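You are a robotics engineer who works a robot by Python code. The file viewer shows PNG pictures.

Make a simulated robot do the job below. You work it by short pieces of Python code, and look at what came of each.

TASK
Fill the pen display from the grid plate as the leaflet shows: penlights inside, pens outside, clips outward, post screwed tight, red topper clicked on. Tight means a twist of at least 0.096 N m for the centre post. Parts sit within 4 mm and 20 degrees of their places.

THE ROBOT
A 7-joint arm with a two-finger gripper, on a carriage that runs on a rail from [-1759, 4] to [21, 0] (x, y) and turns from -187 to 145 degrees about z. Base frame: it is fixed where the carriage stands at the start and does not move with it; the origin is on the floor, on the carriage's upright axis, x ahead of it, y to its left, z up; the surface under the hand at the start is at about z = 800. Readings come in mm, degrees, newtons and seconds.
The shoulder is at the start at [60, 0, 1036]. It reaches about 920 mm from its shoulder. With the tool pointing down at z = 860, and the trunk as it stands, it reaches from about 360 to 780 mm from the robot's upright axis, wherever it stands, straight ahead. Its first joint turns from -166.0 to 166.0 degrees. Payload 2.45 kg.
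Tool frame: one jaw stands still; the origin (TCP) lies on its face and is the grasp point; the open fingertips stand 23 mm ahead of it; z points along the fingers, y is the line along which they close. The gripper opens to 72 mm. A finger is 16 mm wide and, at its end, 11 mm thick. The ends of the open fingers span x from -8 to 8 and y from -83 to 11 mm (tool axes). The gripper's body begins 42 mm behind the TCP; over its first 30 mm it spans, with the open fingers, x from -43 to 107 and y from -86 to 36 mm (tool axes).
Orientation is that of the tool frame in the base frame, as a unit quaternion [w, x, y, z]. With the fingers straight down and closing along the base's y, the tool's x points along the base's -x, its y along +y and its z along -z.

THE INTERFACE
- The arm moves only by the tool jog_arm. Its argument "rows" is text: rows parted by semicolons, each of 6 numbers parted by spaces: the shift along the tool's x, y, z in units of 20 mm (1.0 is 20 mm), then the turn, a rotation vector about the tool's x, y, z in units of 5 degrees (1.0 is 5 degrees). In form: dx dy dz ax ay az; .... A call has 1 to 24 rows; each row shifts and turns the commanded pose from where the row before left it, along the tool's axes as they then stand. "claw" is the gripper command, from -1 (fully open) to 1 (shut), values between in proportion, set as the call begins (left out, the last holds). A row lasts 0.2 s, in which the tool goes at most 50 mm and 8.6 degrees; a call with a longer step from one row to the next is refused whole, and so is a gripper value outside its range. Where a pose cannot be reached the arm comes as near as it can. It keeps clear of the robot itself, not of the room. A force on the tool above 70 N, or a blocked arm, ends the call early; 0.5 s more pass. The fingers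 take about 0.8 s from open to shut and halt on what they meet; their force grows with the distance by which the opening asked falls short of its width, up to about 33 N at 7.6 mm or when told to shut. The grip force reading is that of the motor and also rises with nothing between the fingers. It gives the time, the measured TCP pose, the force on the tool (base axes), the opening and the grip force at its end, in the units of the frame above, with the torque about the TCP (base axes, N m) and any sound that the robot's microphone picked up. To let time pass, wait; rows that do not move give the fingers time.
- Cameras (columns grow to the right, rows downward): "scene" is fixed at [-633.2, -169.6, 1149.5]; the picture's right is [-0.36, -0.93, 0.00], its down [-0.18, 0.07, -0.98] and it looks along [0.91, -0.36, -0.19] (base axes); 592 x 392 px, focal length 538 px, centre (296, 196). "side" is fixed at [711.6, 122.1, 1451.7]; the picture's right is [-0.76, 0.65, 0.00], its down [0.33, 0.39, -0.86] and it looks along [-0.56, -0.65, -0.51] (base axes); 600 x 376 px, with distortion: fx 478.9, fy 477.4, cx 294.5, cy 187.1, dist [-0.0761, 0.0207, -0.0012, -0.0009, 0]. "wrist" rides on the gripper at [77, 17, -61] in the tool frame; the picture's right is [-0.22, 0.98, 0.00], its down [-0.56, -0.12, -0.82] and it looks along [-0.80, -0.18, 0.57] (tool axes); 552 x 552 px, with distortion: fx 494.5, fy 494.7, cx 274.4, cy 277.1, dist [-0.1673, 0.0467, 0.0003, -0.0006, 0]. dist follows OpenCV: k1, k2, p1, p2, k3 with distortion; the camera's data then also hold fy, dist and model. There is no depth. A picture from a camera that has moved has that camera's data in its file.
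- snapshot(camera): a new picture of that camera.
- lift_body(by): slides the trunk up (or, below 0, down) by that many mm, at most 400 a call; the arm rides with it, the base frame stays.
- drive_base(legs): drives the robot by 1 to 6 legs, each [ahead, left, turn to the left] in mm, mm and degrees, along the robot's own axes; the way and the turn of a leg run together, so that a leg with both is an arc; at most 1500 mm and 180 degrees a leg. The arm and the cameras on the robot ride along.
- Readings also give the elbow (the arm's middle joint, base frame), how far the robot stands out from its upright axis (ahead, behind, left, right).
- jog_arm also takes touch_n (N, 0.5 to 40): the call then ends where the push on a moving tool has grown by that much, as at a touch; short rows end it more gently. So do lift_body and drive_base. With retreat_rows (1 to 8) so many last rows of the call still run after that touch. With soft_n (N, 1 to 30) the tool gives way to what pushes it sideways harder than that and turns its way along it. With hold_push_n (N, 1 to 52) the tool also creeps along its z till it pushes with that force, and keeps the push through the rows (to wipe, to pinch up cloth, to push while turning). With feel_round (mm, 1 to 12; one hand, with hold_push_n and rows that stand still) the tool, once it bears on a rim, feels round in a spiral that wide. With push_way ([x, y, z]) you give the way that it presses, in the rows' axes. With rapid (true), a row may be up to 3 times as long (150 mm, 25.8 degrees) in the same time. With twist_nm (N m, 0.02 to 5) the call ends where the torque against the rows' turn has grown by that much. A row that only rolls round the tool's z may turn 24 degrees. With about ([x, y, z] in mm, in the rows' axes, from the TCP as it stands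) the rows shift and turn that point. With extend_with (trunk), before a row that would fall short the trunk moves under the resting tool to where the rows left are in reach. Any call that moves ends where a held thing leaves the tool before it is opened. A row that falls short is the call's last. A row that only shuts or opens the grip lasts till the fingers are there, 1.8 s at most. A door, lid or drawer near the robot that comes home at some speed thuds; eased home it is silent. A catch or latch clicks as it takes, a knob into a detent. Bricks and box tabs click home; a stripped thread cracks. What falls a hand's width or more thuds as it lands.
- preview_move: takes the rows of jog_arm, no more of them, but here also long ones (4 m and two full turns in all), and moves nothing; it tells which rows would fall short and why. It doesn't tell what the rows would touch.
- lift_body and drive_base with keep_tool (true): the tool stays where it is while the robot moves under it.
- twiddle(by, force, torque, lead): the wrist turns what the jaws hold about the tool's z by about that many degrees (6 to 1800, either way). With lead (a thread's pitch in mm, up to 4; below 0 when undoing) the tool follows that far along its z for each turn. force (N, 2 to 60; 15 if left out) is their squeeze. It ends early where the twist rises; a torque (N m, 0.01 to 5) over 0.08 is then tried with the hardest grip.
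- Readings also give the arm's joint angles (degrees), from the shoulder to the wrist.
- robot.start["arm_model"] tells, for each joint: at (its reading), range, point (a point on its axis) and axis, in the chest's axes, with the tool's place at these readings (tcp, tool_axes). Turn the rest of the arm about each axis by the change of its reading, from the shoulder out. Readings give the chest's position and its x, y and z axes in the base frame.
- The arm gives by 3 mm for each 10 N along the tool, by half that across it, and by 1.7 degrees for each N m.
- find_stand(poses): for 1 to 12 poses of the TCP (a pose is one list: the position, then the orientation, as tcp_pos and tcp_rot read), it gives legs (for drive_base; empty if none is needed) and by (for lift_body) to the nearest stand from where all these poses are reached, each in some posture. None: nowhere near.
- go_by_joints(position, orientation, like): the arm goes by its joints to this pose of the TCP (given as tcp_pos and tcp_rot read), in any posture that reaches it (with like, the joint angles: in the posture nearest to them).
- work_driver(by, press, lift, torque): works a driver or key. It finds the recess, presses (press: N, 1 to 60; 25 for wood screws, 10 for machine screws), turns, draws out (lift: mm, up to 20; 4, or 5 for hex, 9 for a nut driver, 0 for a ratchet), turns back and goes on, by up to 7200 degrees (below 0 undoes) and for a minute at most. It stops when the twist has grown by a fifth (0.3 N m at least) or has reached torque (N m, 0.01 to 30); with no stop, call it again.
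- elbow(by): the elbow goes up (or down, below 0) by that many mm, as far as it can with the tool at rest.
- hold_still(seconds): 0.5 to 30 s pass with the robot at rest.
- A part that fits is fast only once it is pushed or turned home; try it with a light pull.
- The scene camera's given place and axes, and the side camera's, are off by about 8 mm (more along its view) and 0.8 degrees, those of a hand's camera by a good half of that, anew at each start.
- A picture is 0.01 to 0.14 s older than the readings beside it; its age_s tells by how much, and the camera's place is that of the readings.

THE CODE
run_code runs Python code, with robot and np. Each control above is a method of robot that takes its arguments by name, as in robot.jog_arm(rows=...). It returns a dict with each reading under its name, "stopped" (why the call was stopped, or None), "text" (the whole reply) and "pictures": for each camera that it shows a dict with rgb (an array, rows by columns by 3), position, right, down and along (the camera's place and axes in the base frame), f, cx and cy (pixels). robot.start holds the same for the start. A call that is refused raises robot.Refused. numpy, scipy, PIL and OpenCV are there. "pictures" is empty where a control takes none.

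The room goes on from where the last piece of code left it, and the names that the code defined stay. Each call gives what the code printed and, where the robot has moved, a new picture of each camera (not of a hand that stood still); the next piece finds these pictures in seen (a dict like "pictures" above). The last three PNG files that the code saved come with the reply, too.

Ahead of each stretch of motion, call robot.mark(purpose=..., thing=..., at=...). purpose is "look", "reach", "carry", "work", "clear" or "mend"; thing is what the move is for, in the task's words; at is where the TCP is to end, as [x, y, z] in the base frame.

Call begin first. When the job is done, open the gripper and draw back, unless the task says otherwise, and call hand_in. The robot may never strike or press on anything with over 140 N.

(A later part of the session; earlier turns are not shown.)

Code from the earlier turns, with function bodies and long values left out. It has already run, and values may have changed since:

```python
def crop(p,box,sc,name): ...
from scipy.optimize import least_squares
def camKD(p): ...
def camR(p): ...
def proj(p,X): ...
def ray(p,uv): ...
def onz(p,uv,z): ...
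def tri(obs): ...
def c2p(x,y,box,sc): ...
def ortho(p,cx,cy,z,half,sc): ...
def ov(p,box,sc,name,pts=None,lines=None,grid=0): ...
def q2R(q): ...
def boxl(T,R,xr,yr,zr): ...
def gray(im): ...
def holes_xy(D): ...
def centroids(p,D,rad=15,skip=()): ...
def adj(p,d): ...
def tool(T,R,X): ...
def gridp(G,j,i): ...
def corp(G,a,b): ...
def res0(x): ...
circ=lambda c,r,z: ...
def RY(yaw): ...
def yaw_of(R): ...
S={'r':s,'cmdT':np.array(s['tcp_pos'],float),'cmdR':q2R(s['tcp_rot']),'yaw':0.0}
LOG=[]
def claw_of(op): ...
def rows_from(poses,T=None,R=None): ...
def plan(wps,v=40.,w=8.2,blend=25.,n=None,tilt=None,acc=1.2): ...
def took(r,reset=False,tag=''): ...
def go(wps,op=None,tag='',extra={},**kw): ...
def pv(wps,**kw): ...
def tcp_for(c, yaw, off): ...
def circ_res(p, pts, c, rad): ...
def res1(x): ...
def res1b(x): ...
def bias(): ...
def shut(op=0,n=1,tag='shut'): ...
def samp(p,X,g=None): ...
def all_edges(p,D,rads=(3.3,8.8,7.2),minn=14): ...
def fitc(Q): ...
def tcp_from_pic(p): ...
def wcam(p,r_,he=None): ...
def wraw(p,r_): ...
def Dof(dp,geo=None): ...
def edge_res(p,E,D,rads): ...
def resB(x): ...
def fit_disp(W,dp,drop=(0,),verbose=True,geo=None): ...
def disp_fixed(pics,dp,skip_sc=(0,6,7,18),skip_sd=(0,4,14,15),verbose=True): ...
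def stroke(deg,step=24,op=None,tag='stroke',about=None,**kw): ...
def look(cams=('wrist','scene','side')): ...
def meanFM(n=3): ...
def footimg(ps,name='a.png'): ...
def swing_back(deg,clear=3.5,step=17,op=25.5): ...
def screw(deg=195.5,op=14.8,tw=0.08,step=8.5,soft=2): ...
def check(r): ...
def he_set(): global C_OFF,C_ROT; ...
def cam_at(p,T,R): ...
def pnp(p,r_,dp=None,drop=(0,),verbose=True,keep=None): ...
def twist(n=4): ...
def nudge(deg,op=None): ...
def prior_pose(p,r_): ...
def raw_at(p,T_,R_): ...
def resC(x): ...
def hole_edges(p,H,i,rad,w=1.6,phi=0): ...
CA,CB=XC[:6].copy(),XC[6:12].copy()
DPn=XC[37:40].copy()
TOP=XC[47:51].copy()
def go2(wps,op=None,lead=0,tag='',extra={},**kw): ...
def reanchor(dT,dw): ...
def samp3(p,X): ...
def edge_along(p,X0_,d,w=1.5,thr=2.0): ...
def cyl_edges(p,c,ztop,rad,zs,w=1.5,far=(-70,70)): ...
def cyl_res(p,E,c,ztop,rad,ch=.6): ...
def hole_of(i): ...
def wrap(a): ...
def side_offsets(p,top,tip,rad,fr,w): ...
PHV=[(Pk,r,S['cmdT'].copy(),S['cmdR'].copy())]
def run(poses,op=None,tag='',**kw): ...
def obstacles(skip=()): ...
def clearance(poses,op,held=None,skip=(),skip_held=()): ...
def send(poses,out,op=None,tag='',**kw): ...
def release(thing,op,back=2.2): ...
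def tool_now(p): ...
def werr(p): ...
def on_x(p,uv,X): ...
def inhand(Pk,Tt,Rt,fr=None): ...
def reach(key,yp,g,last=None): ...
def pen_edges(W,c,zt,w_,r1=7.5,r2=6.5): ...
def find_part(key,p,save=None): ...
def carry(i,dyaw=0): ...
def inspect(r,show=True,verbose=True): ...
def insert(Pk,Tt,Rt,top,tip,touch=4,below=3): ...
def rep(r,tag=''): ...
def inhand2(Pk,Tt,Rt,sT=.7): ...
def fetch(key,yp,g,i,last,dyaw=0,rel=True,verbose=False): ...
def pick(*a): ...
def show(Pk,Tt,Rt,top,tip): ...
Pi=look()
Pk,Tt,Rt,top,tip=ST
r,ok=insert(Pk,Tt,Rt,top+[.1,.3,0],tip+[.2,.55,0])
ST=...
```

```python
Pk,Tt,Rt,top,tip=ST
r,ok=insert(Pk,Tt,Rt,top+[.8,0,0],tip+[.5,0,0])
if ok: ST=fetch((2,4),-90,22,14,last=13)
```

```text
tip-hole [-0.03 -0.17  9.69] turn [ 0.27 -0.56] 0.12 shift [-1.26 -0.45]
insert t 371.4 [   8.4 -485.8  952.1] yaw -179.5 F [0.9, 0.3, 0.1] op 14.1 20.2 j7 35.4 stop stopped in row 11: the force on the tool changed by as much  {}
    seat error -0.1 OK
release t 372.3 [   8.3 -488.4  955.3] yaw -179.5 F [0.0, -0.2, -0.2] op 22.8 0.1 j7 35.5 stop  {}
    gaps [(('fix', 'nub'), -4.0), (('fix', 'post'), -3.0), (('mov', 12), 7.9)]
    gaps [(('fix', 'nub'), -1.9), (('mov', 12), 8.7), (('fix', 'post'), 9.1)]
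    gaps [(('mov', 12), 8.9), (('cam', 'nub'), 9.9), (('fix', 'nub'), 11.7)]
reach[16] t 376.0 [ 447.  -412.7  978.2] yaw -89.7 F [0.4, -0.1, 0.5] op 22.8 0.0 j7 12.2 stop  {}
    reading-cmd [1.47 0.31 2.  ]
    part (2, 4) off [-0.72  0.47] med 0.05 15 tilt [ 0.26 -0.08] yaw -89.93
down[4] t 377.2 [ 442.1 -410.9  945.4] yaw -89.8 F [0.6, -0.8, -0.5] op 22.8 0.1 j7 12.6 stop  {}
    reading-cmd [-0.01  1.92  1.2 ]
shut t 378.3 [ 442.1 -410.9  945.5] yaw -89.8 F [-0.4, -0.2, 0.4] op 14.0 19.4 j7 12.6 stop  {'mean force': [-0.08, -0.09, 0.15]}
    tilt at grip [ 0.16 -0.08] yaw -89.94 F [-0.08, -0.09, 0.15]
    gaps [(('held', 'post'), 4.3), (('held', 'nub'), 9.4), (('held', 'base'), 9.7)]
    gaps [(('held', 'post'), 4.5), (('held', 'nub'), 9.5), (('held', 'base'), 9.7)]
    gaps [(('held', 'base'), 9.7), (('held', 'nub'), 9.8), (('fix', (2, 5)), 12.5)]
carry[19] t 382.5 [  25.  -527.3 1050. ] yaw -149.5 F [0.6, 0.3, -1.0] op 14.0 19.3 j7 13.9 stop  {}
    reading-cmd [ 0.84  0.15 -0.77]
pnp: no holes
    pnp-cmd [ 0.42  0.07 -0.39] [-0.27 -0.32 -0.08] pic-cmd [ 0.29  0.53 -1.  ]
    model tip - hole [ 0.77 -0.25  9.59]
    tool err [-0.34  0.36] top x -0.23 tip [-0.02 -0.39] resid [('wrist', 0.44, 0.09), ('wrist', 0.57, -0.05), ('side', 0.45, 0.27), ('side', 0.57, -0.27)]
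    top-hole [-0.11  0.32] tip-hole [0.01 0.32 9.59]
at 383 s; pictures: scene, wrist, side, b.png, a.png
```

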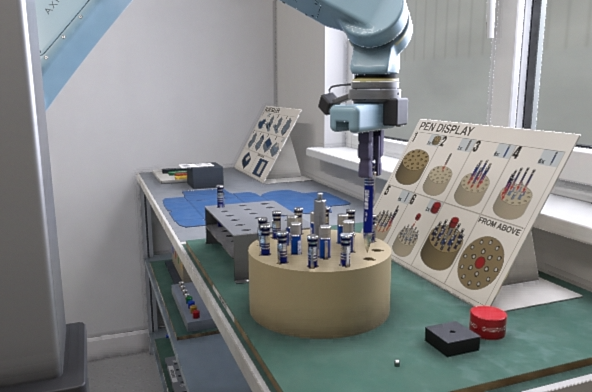

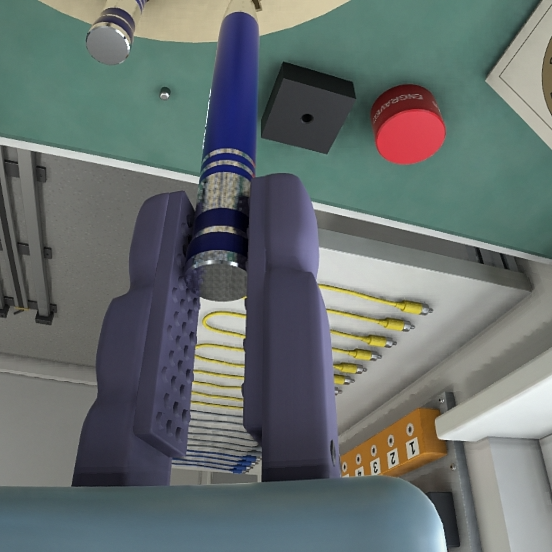

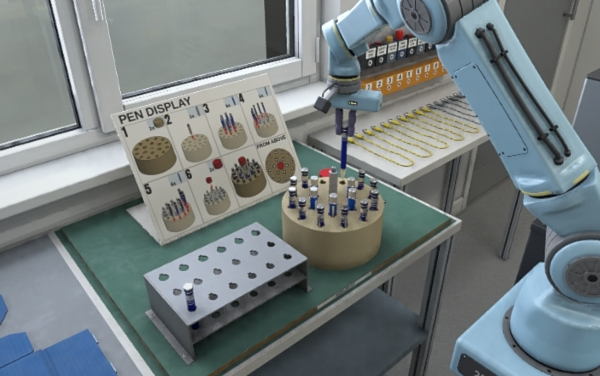

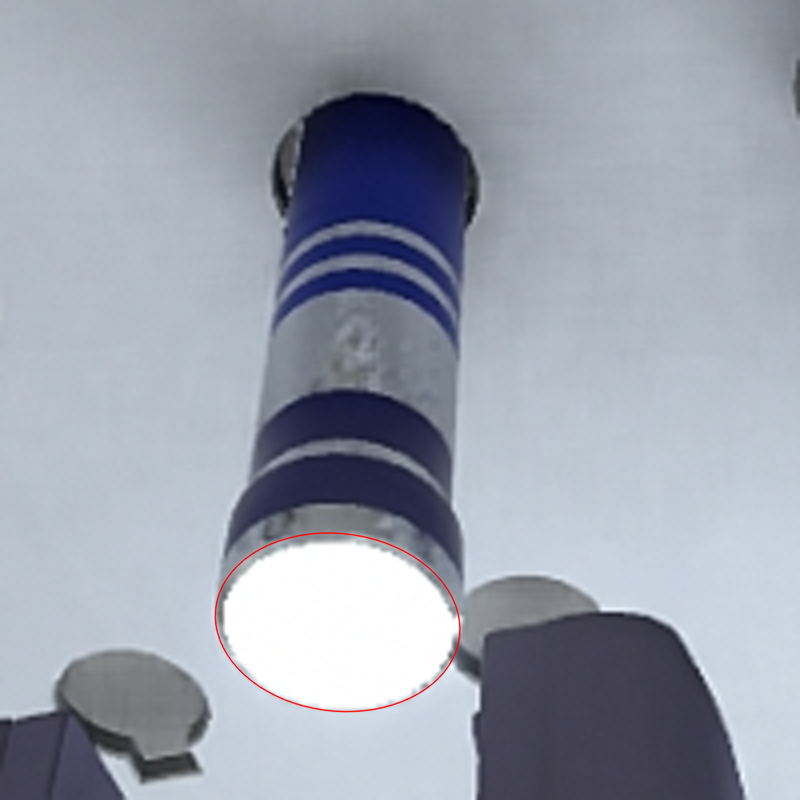

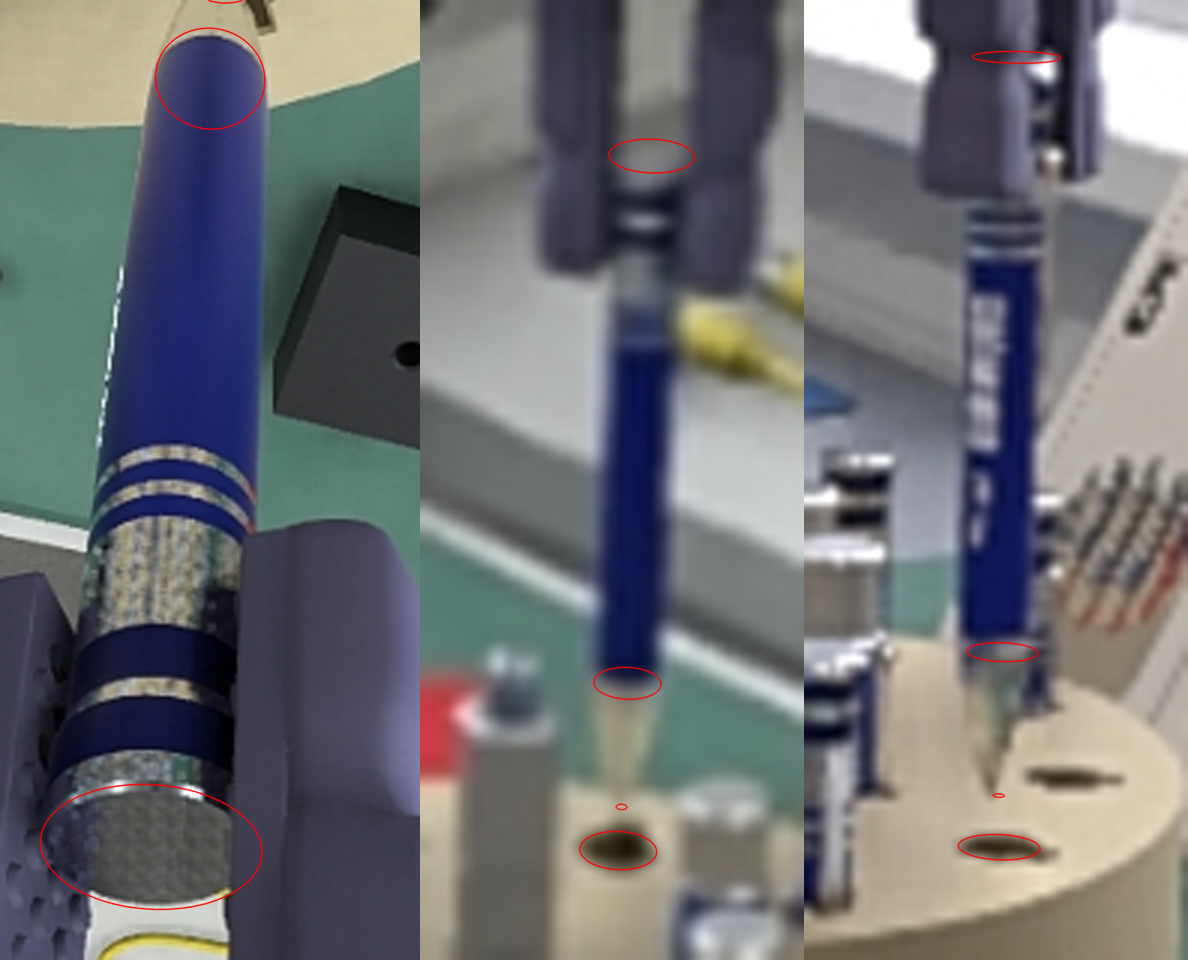

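```python
Pk,Tt,Rt,top,tip=ST; PTOP=Pk['wrist']; PTOPpose=(Tt,Rt)
r,ok=insert(Pk,Tt,Rt,top+[.5,.55,0],tip+[.5,.55,0])
if ok: ST=fetch((2,5),-90,22,15,last=14)
```

```text
tip-hole [0.51 0.87 9.59] turn [-0.    0.05] 0.14 shift [-0.37 -0.86]
insert t 387.6 [  23.4 -527.7  952.9] yaw -149.5 F [-0.2, -1.1, 0.1] op 14.0 19.5 j7 13.0 stop stopped in row 11: the force on the tool changed by as much  {}
    seat error 0.7 OK
release t 388.5 [  24.7 -530.1  953.6] yaw -149.5 F [0.7, 0.5, -0.6] op 22.8 0.0 j7 13.2 stop  {}
    gaps [(('mov', 'nub'), -4.0), (('mov', 'post'), -2.9), (('mov', 13), 9.3)]
    gaps [(('mov', 'nub'), -1.7), (('mov', 'post'), 9.2), (('mov', 13), 9.3)]
    gaps [(('mov', 13), 9.3), (('cam', 'nub'), 9.8), (('mov', 'nub'), 12.0)]
reach[17] t 392.4 [ 484.9 -411.8  976.2] yaw -90.2 F [-0.3, -1.2, -0.3] op 22.8 0.1 j7 14.2 stop  {}
    reading-cmd [-0.61  1.21  0.  ]
    part (2, 5) off [-0.4  -2.03] med 0.08 15 tilt [-0.03 -0.28] yaw -90.23
down[4] t 393.4 [ 483.5 -413.5  944. ] yaw -90.2 F [-0.7, 0.7, 0.5] op 22.8 0.1 j7 14.6 stop  {}
    reading-cmd [ 1.09  0.32 -0.2 ]
shut t 394.4 [ 483.2 -413.3  944. ] yaw -89.5 F [-0.1, -0.5, 0.0] op 14.1 19.5 j7 14.1 stop  {'mean force': [0.23, 0.3, 0.24]}
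    tilt at grip [-0.12 -0.25] yaw -89.72 F [0.23, 0.3, 0.24]
    gaps [(('held', 'base'), 10.0), (('held', 5), 12.7), (('held', 18), 13.0)]
carry[18] t 398.5 [  58.8 -556.2 1051.9] yaw -119.6 F [-0.1, -0.4, -0.8] op 14.1 20.0 j7 -8.7 stop  {}
    reading-cmd [0.   0.37 1.13]
pnp: no holes
    pnp-cmd [0.   0.19 0.56] [-0.48 -0.02 -0.08] pic-cmd [ 0.69 -0.21  0.92]
    model tip - hole [-0.18 -0.51 10.55]
    tool err [0.03 0.05] top x 0.71 tip [ 0.3  -0.29] resid [('wrist', 0.43, 0.07), ('wrist', 0.58, -0.02), ('scene', 0.56, 0.12)]
    top-hole [0.39 0.85] tip-hole [ 0.1   0.56 10.54]
at 398 s; pictures: scene, wrist, side, b.png, a.png
```

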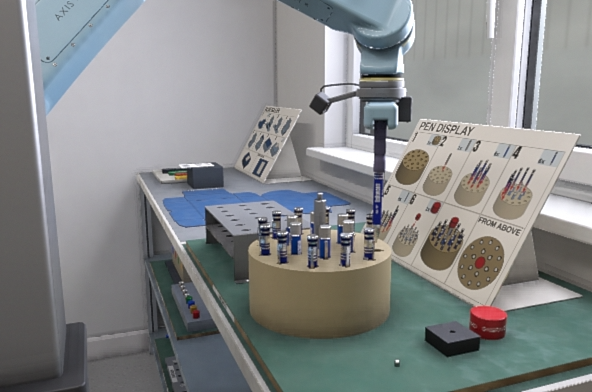

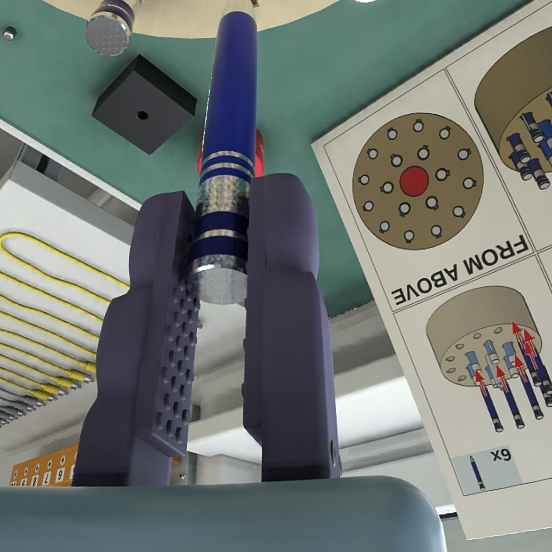

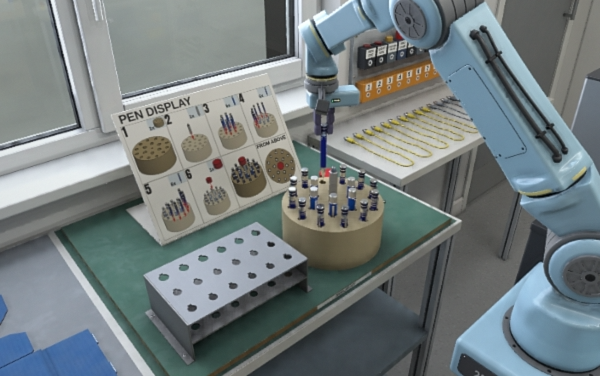

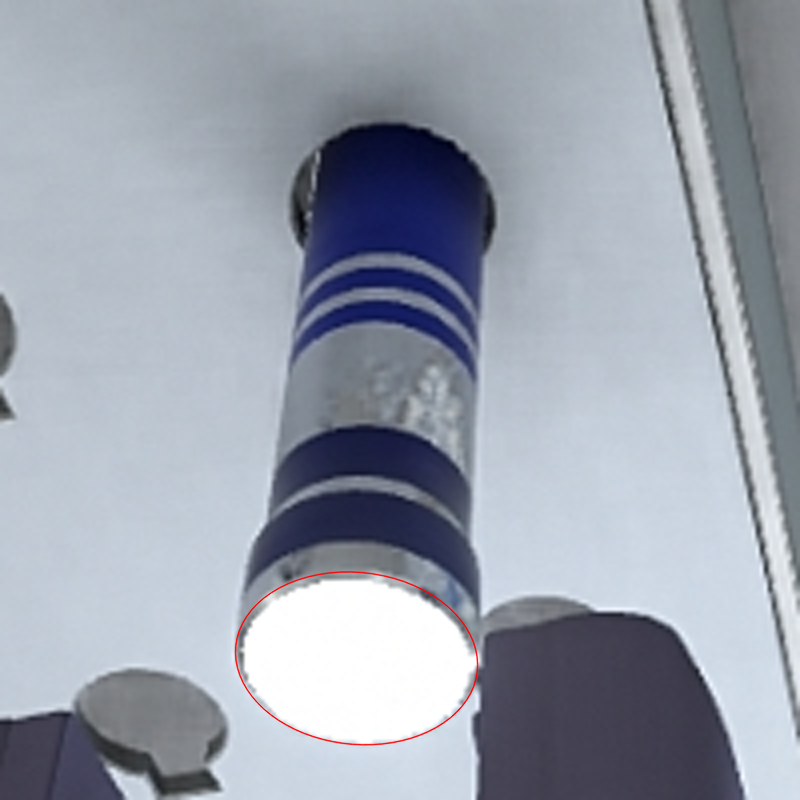

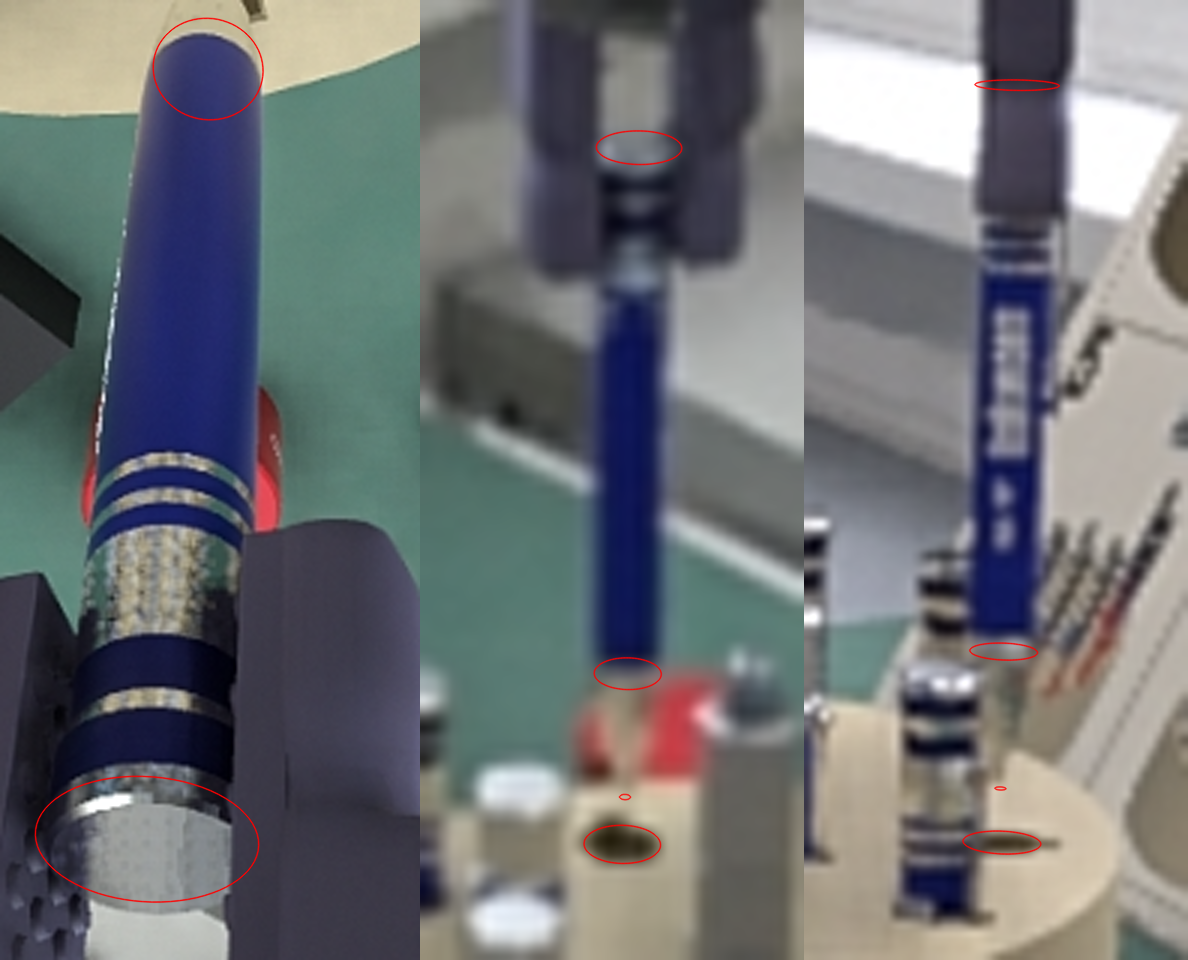

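```python
r,ok=insert(*ST)
assert ok
T_,R_=S['cmdT'].copy(),S['cmdR'].copy(); e=T_+R_@[0,2.2,0]
robot.mark(purpose='clear',thing='pen',at=[float(e[0]),float(e[1]),992.])
r=run([(T_,R_),(e+[0,0,1],R_),(e+[0,0,14],R_),(e+[0,0,38],R_)],op=23,tag='release')
reanchor([0,0,.4*(r['tcp_pos'][2]-S['cmdT'][2])],[0,0,0])
xy=tcp_for(TOP,-90,28); c=S['cmdT']
poses,out=plan([[c[0]-15,c[1]-15,1003,S['yaw']+3],[*xy,985,-90],[*xy,877,-90]],v=36,blend=[15,60])
print(clearance(poses,58))
robot.mark(purpose='reach',thing='red topper',at=[*map(float,xy),844.])
r=send(poses,out,op=58,tag='reach')
Pk=look(); W=cam_at(Pk['wrist'],*tool_now(Pk['wrist'])); print(werr(Pk['wrist']),tcp_from_pic(Pk['wrist'])[0]-S['cmdT'])
ov(W,(0,0,340,340),3,'a.png',lines=[circ(TOP,24,TOP[2]),circ(TOP,24,812)])
ov(Pk['side'],(270,150,400,275),8,'b.png')
ov(Pk['scene'],(240,180,400,300),7,'c.png')
```

```text
tip-hole [ 0.1   0.56 10.54] turn [ 0.13 -0.13] 0.36 shift [-0.36 -0.83]
insert t 403.7 [  58.8 -558.4  952.3] yaw -119.1 F [-0.1, -0.2, -0.1] op 14.1 19.6 j7 -8.5 stop stopped in row 11: the force on the tool changed by as much  {}
    seat error 0.1 OK
release t 405.2 [  60.4 -558.4  990.5] yaw -119.1 F [0.3, -0.3, -0.8] op 22.7 0.1 j7 -8.5 stop  {}
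    gaps [(('fix', 15), 16.3), (('mov', 14), 17.0), (('fix', 16), 22.2)]
16.311434615047762
reach[8] t 407.3 [ -39.9 -661.   877.7] yaw -90.0 F [0.3, -0.3, 0.1] op 57.8 0.1 j7 -39.6 stop  {}
    reading-cmd [ 2.05 -0.66  0.7 ]
[-0.13 -0.04 -0.06] [ 0.51 -0.99 -1.03]
at 407 s; pictures: scene, wrist, side, a.png, b.png, c.png
```

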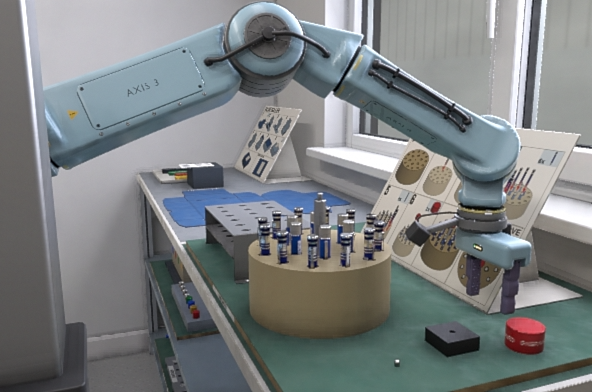

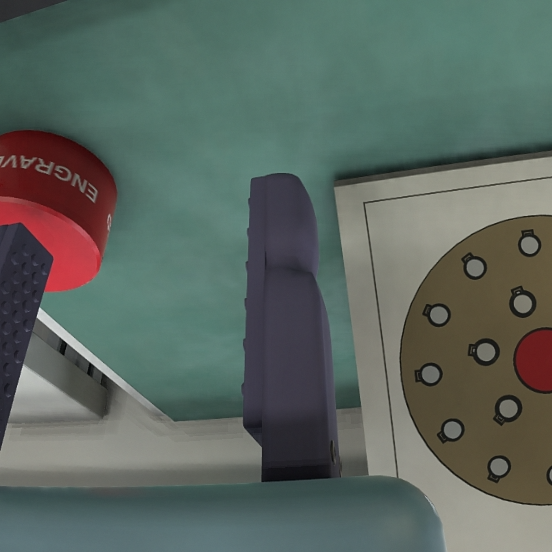

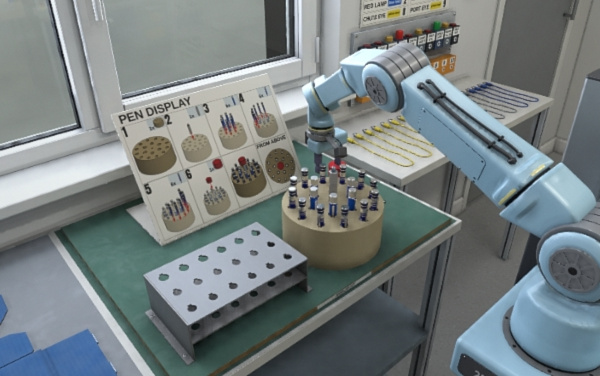

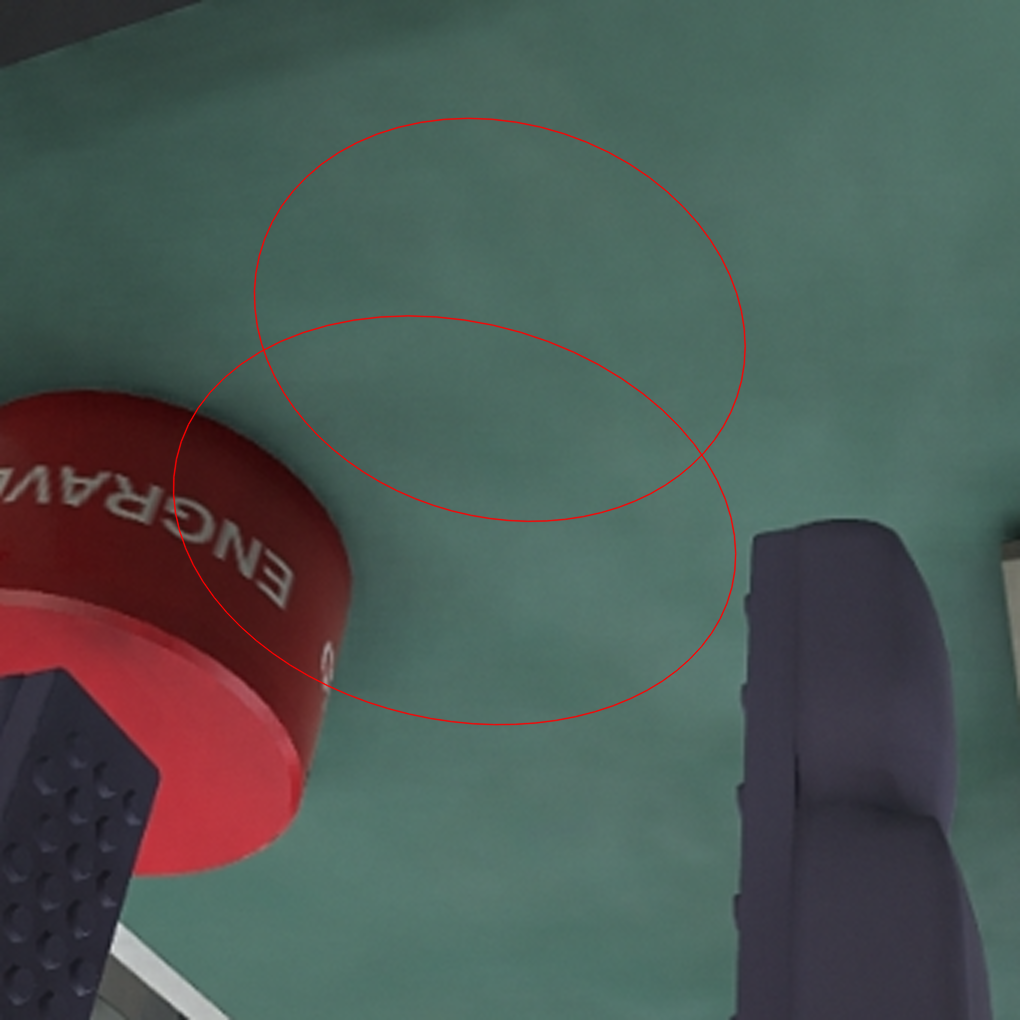

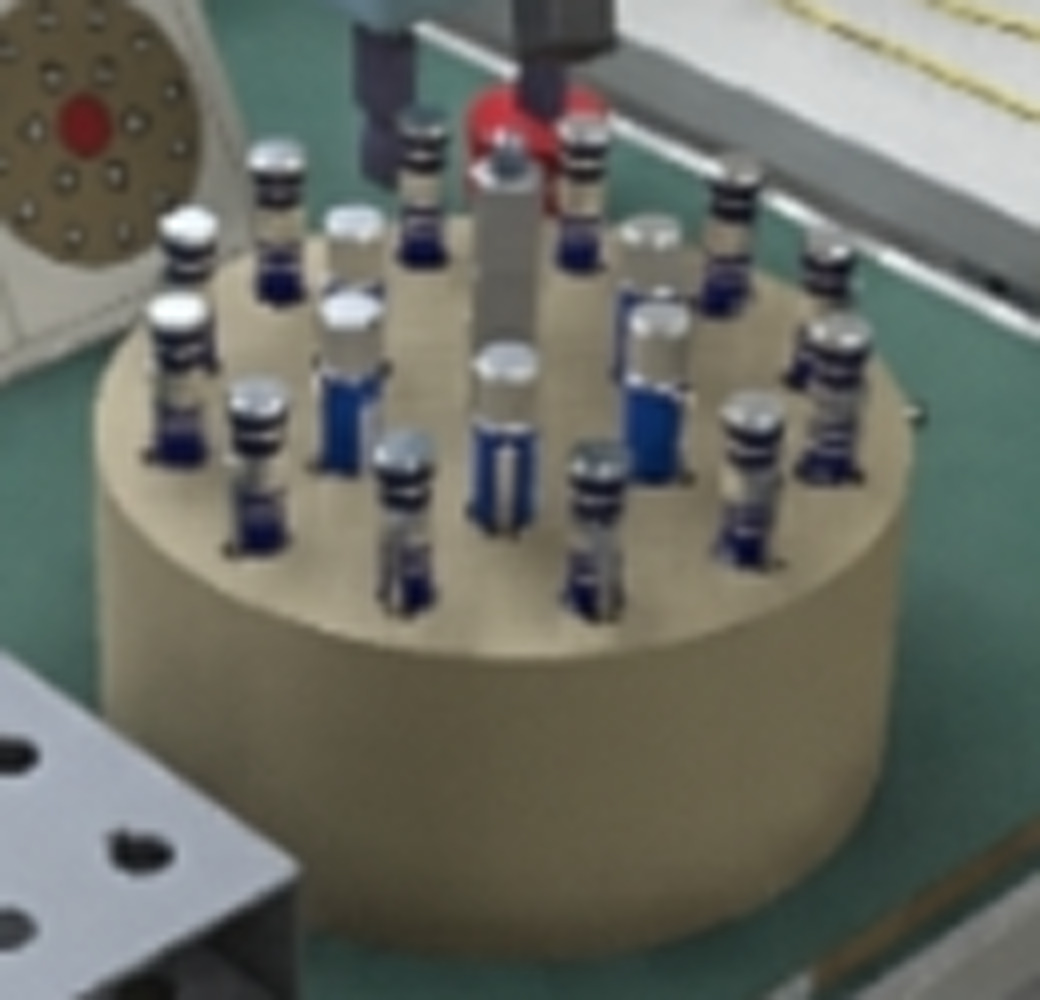

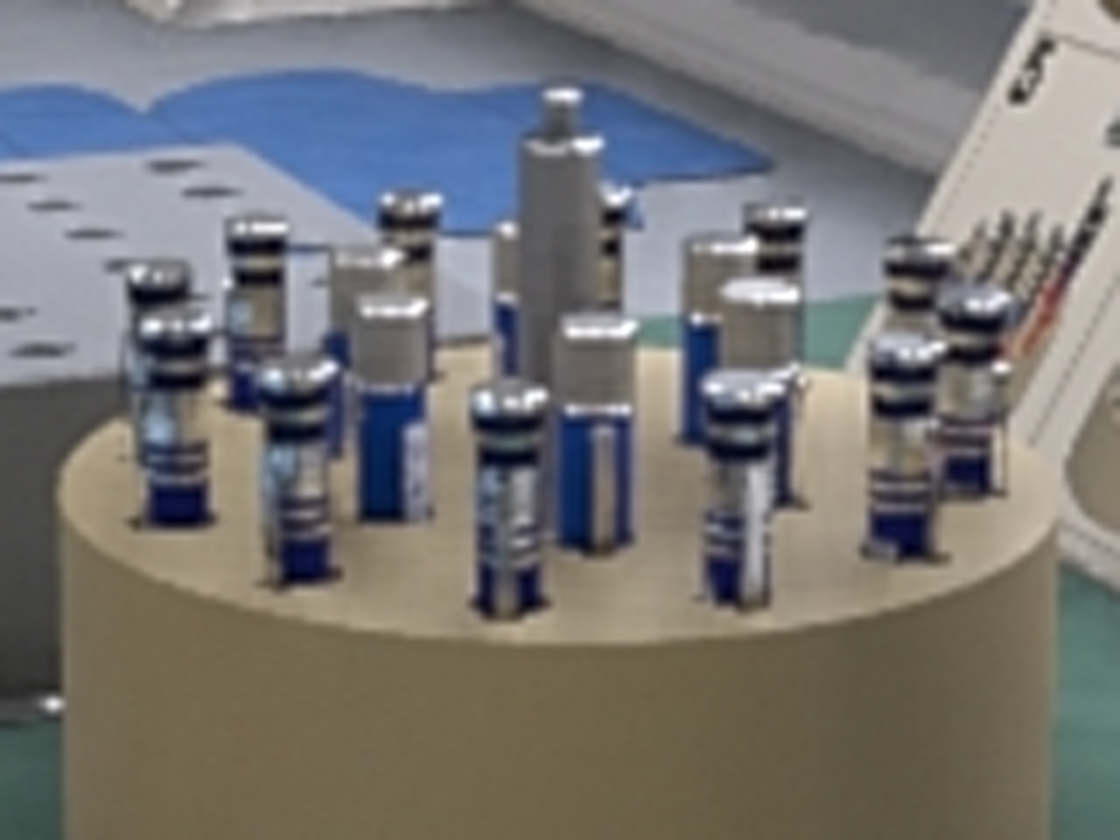

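```python
Pk2=look()
def red_mask(im):
    im=im.astype(np.float32); return (im[...,0]-np.maximum(im[...,1],im[...,2]))/(im.sum(2)/3+10)
for P_ in (PHV[-1][0],Pk,Pk2):
    m=red_mask(P_['scene']['rgb'][300:380,440:592])>.5; ys,xs=np.nonzero(m); print(xs.mean()+440,ys.mean()+300,m.sum())
Ac=adj(Pk2['scene'],CA); W=cam_at(Pk2['wrist'],*tool_now(Pk2['wrist']))
t0=onz(Ac,(525.5,326),TOP[2])[0]; print(t0,np.linalg.norm(t0[:2]-TOP[:2]))
ov(Ac,(420,250,592,380),6,'a.png',lines=[circ(t0,24,TOP[2]),circ(t0,24,812)])
ov(W,(0,100,200,340),4,'b.png',lines=[circ(t0,24,TOP[2]),circ(t0,24,812)])
print(LOG[-1]['text'])
```

```text
487.55555555555554 320.9209401709402 936
524.0721282279608 334.7773820124666 1123
524.06875 334.7767857142857 1120
[-122.46 -676.23  840.8 ] 54.857969888163446
time_s: 407.3
tcp_pos: [-39.9, -661.0, 877.7]
tcp_rot: [0.001, 0.707, 0.707, 0.0]
force: [0.3, -0.3, 0.1]
moment: [-0.03, 0.02, -0.04]
opening: 57.8
grip_force: 0.1
joint angles: [89.7, 62.4, -20.1, 61.3, 1.5, 69.8, -39.6]
elbow: [49.6, -374.4, 1191.6]
joints allow a turn about the tool's z of: [270.0, -160.0]
trunk travel left (down, up): [-520.0, 70.0]
robot x, y, heading: [-0.2, 3.1, 0.0]
stands out: [232.0, 1969.0, 219.0, 724.0]
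chest position: [0.3, -0.0, 1036.5]
chest axes: [[1.0, 0.0, 0.0], [0.0, 1.0, -0.0001], [0.0, 0.0001, 1.0]]
at 407 s; pictures: a.png, b.png
```

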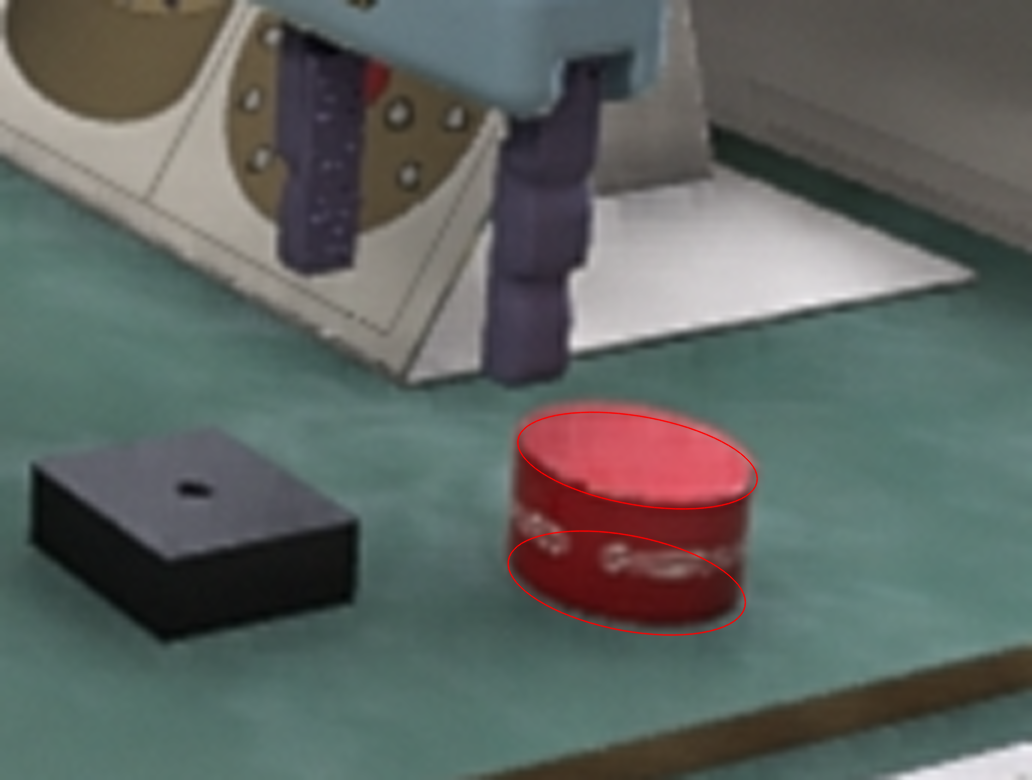

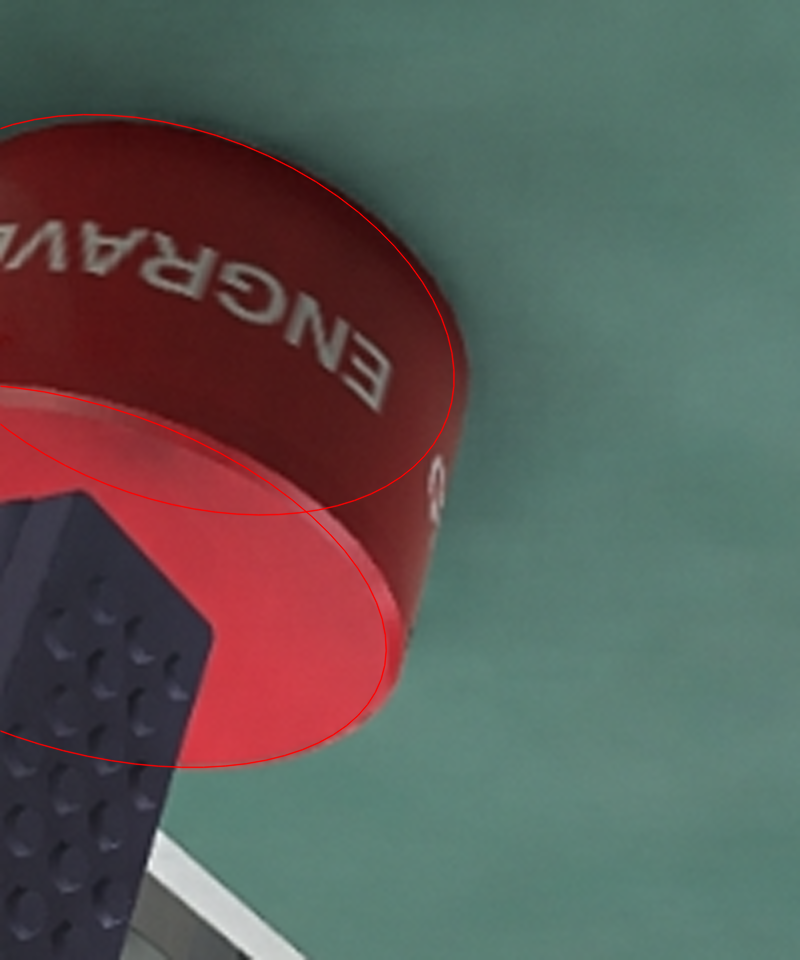

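```python
def fit_topper(W,c0,ws=(3,1.2),zfree=False):
    x=np.r_[c0[:2],c0[2],24.]
    for w_ in ws:
        an=np.radians(np.arange(0,360,8)); d=np.c_[np.cos(an),np.sin(an),0*an]
        v=x[:2]-W['position'][:2]; v/=np.linalg.norm(v); far=d[:,:2]@v>.25
        t=np.arange(-w_-.5,w_+.51,.05); rm=red_mask(W['rgb']); pts=[]; nb=[]
        def cross(X0_,dd):
            X=X0_+t[:,None]*dd; v_=samp(W,X,rm)
            if np.isnan(v_).any() or v_[:6].mean()<.25 or v_[-6:].mean()>-.05: return None
            th=(v_[:6].mean()+v_[-6:].mean())/2; k=np.nonzero(v_>th)[0][-1]; return proj(W,X[k])[0]
        for dd in d[far]:
            q=cross(x[:3]+(x[3]-.4)*dd,dd)
            if q is not None: pts.append(q)
        vv=x[:2]-W['position'][:2]; a0=np.arctan2(vv[1],vv[0]); da=np.arccos(-x[3]/np.linalg.norm(vv)); E={'far':np.array(pts).reshape(-1,2)}
        for nm,sg in(('l',1),('r',-1)):
            dd=np.array([np.cos(a0+sg*da),np.sin(a0+sg*da),0]); qs=[cross(np.r_[x[:2],z]+x[3]*dd,dd) for z in x[2]-np.arange(3,25,2.)]
            E[nm]=np.array([q for q in qs if q is not None]).reshape(-1,2)
        for dd in d[d[:,:2]@v<-.3]:
            q=cross(np.r_[x[:2],x[2]-28]+x[3]*dd,dd)
            if q is not None: nb.append(q)
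        f=least_squares(lambda x:np.r_[cyl_res(W,E,x,x[2],x[3],.4),(x[2]-c0[2])/(10 if zfree else 1.),(x[3]-24)/.5],x,loss='soft_l1',f_scale=.1); x=f.x
    print('topper',x,{k:len(v) for k,v in E.items()},'med %.2f'%np.median(abs(f.fun)))
    return x
t1=np.array([-120.3,-677.2,840.8]); xy=tcp_for(t1,-90,28)
robot.mark(purpose='mend',thing='red topper',at=[*map(float,xy),844.])
poses,out=plan([[*xy,876,-90]],v=25); r=send(poses,out,tag='across')
Pk=look(); W=cam_at(Pk['wrist'],*tool_now(Pk['wrist'])); print(werr(Pk['wrist']),tcp_from_pic(Pk['wrist'])[0]-S['cmdT'])
tp=fit_topper(W,t1)
ov(W,(0,0,340,340),3,'a.png',lines=[circ(tp,tp[3],tp[2]),circ(tp,tp[3],813)])
```

```text
across[4] t 408.6 [ -91.5 -677.9  876.5] yaw -90.0 F [0.3, 0.5, -0.3] op 57.8 0.0 j7 -43.8 stop  {}
    reading-cmd [ 0.8 -0.7  0.5]
[-0.12 -0.11 -0.02] [ 2.08 -2.22 -1.26]
topper [-122.38 -677.69  840.81   24.01] {'far': 19, 'l': 11, 'r': 11} med 0.05
at 409 s; pictures: scene, wrist, side, a.png
```

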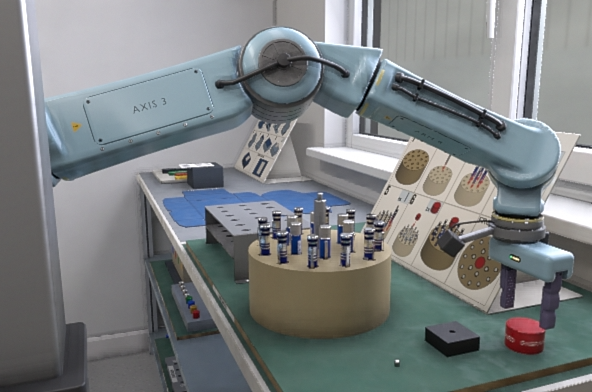

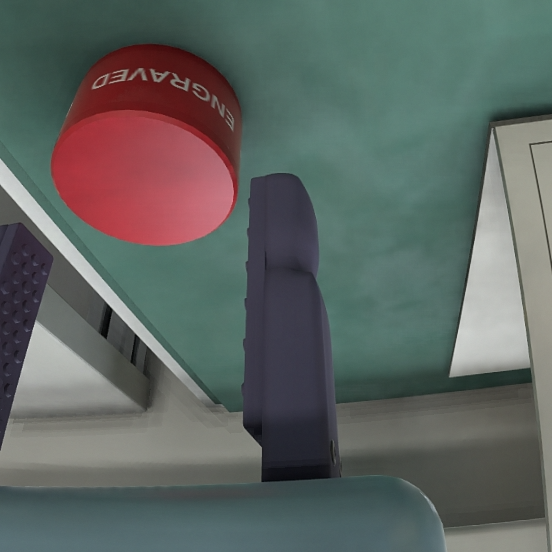

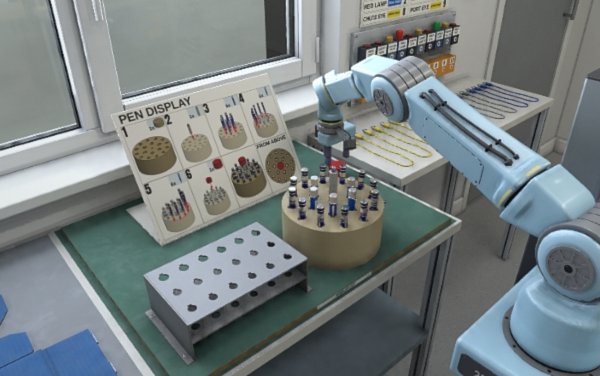

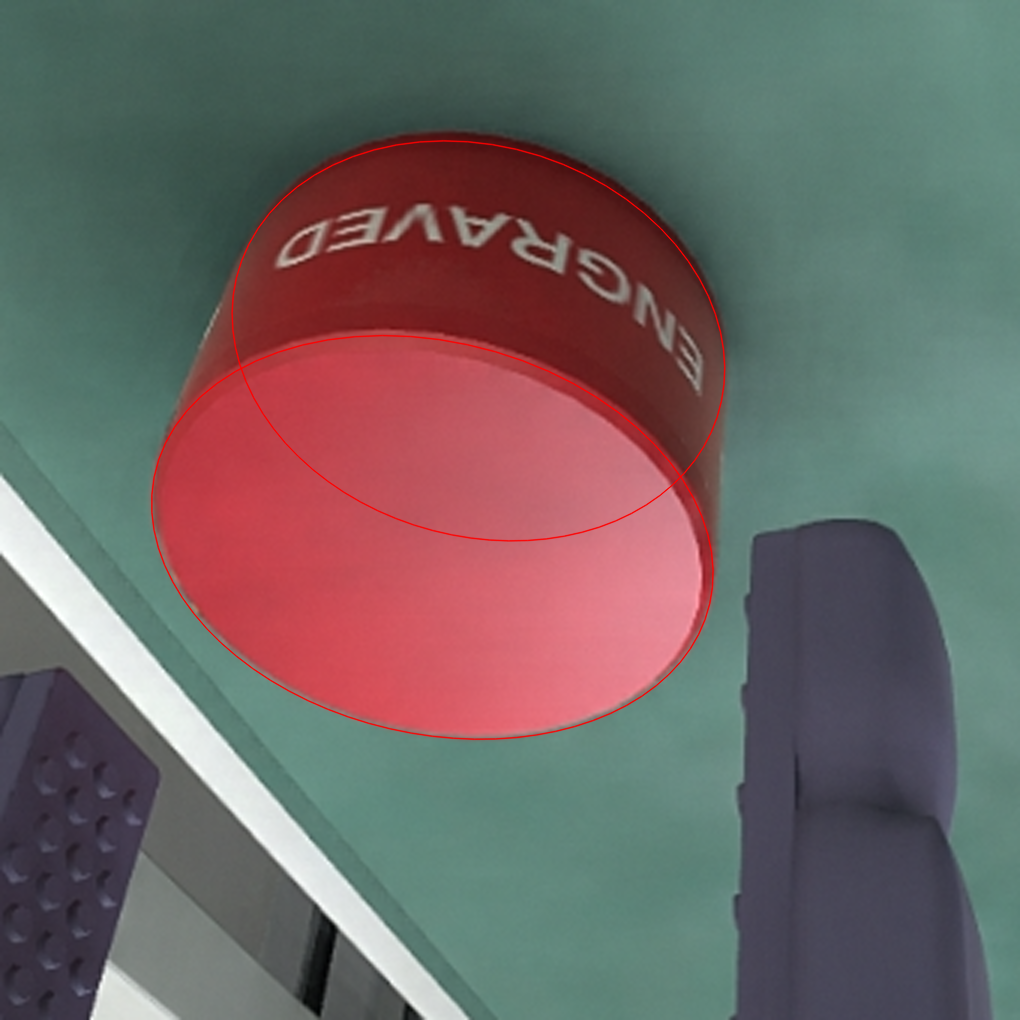

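```python
a1=tcp_for(tp,-90,28); a2=tcp_for(tp,-90,24.2)
robot.mark(purpose='reach',thing='red topper',at=[*map(float,a2),843.])
poses,out=plan([[*a1,868,-90],[*a1,847,-90],[*a2,843,-90]],v=14,blend=[4,4],tilt=[.12,.11,0]); r=send(poses,out,tag='down')
Pa=look(); tpa=fit_topper(cam_at(Pa['wrist'],*tool_now(Pa['wrist'])),tp[:3])
ov(cam_at(Pa['wrist'],*tool_now(Pa['wrist'])),(0,80,340,400),3,'a.png',lines=[circ(tp,24,tp[2])])
```

```text
down[4] t 409.8 [ -98.2 -678.   843.3] yaw -90.0 F [0.0, 0.0, -0.2] op 57.8 0.0 j7 -43.3 stop  {}
    reading-cmd [-0.02 -0.31  0.3 ]
topper [-124.12 -678.31  840.73   23.09] {'far': 13, 'l': 8, 'r': 11} med 0.25
at 410 s; pictures: scene, wrist, side, a.png
```

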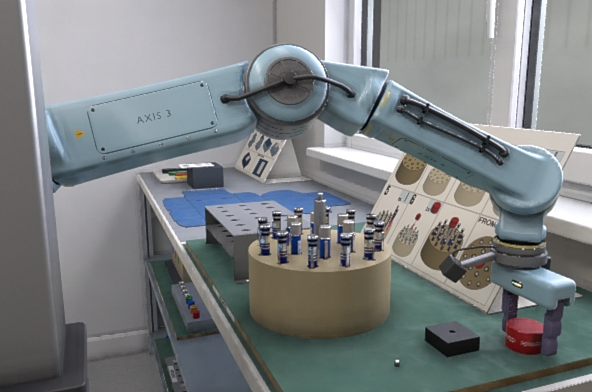

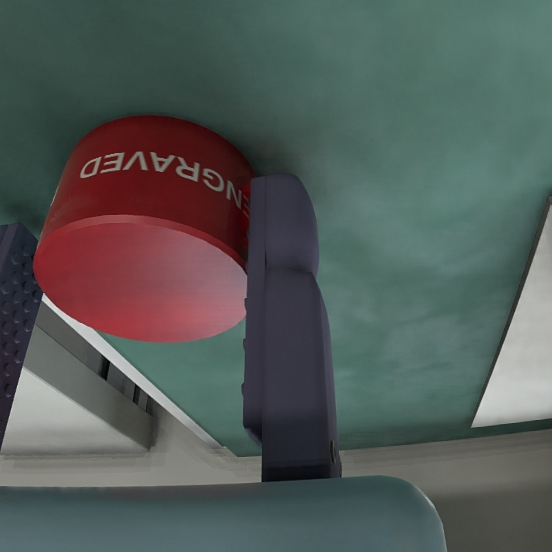

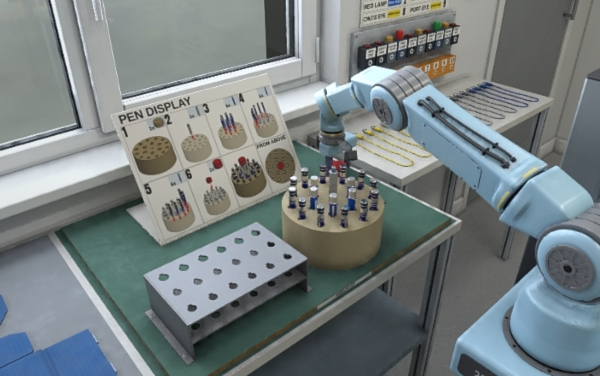

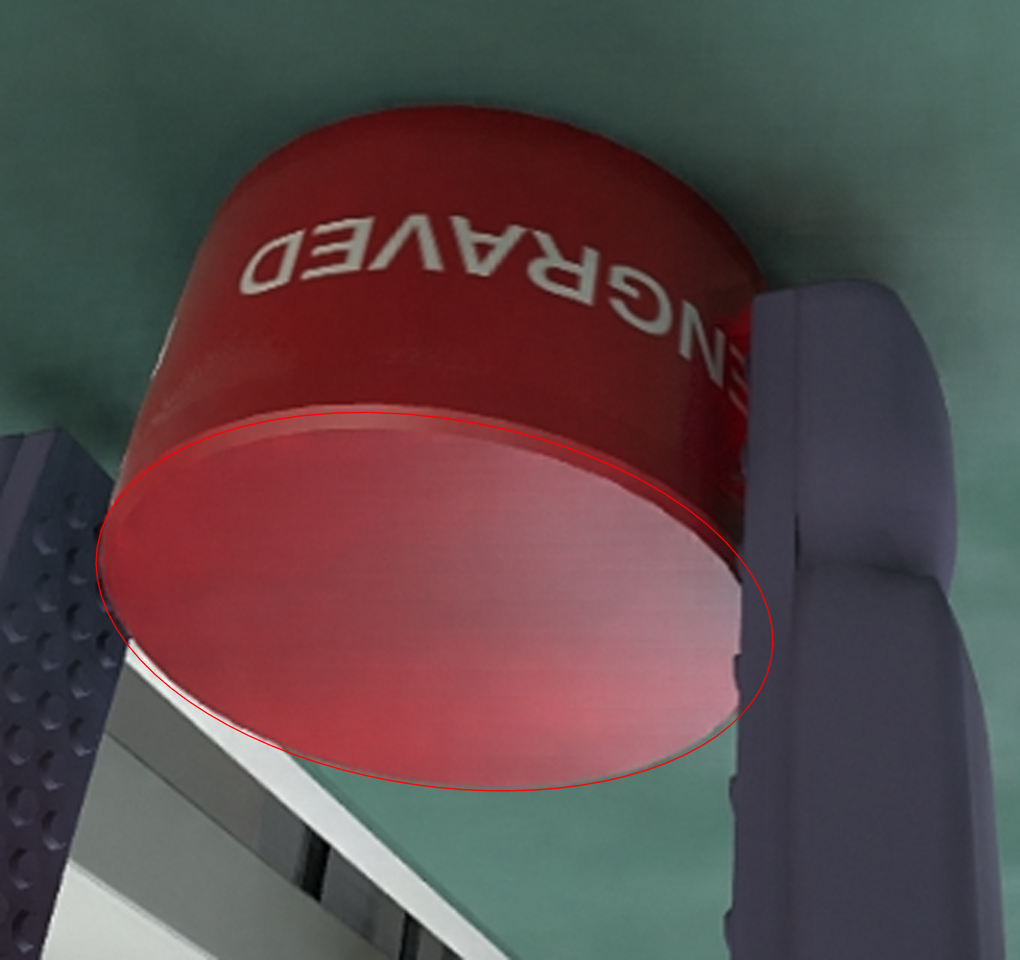

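```python
r=shut(0); assert 45<r['opening']<49
Pb=look()
c=S['cmdT']; xy=tcp_for(DPn,-90,23.7)
poses,out=plan([[c[0],c[1],1060,-90],[*xy,1060,-90],[*xy,1037,-90]],v=36,blend=[120,20],tilt=[.12,.11,0])
print(clearance(poses,47,held=(24,-23.7,31.5)))
assert clearance(poses,47,held=(24,-23.7,31.5))>8
robot.mark(purpose='carry',thing='red topper',at=[*map(float,xy),1012.5])
r=send(poses,out,tag='carry')
Pk=look(); Th=(np.array(r['tcp_pos'])+S['cmdT']*1.0+tcp_from_pic(Pk['wrist'])[0]*.5)/2.5; Rh=tcp_from_pic(Pk['wrist'])[1]; print(Th-S['cmdT'],werr(Pk['wrist']))
ctop=Th+Rh@[0,-23.7,2.2]; cbot=Th+Rh@[0,-23.7,31.2]
L=[circ(ctop,24,ctop[2]),circ(cbot,24,cbot[2]),circ(DPn,4,991.5),circ(DPn,9,980.7)]
ov(cam_at(Pk['wrist'],Th,Rh),(0,0,340,360),3,'a.png',lines=L)
ov(adj(Pk['scene'],CA),(285,140,355,225),12,'b.png',lines=L)
ov(adj(Pk['side'],CB),(305,125,365,190),15,'c.png',lines=L)
```

```text
shut t 410.8 [ -97.8 -678.3  843.2] yaw -90.0 F [0.3, -0.6, 0.0] op 46.6 32.3 j7 -43.2 stop  {'mean force': [-0.27, 0.09, -0.02]}
    gaps [(('held', 'nub'), 12.5), (('held', 'post'), 23.5), (('mov', 'nub'), 28.6)]
12.545323080546858
    gaps [(('held', 'nub'), 12.5), (('held', 'post'), 23.5), (('mov', 'nub'), 28.6)]
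carry[15] t 414.3 [ 119.1 -476.4 1036. ] yaw -90.1 F [0.3, -1.2, -0.3] op 46.6 32.3 j7 -22.0 stop  {}
    reading-cmd [-0.42  0.98 -1.  ]
[-0.1   0.25 -0.52] [-0.23 -0.2  -0.08]
at 414 s; pictures: scene, wrist, side, a.png, b.png, c.png
```

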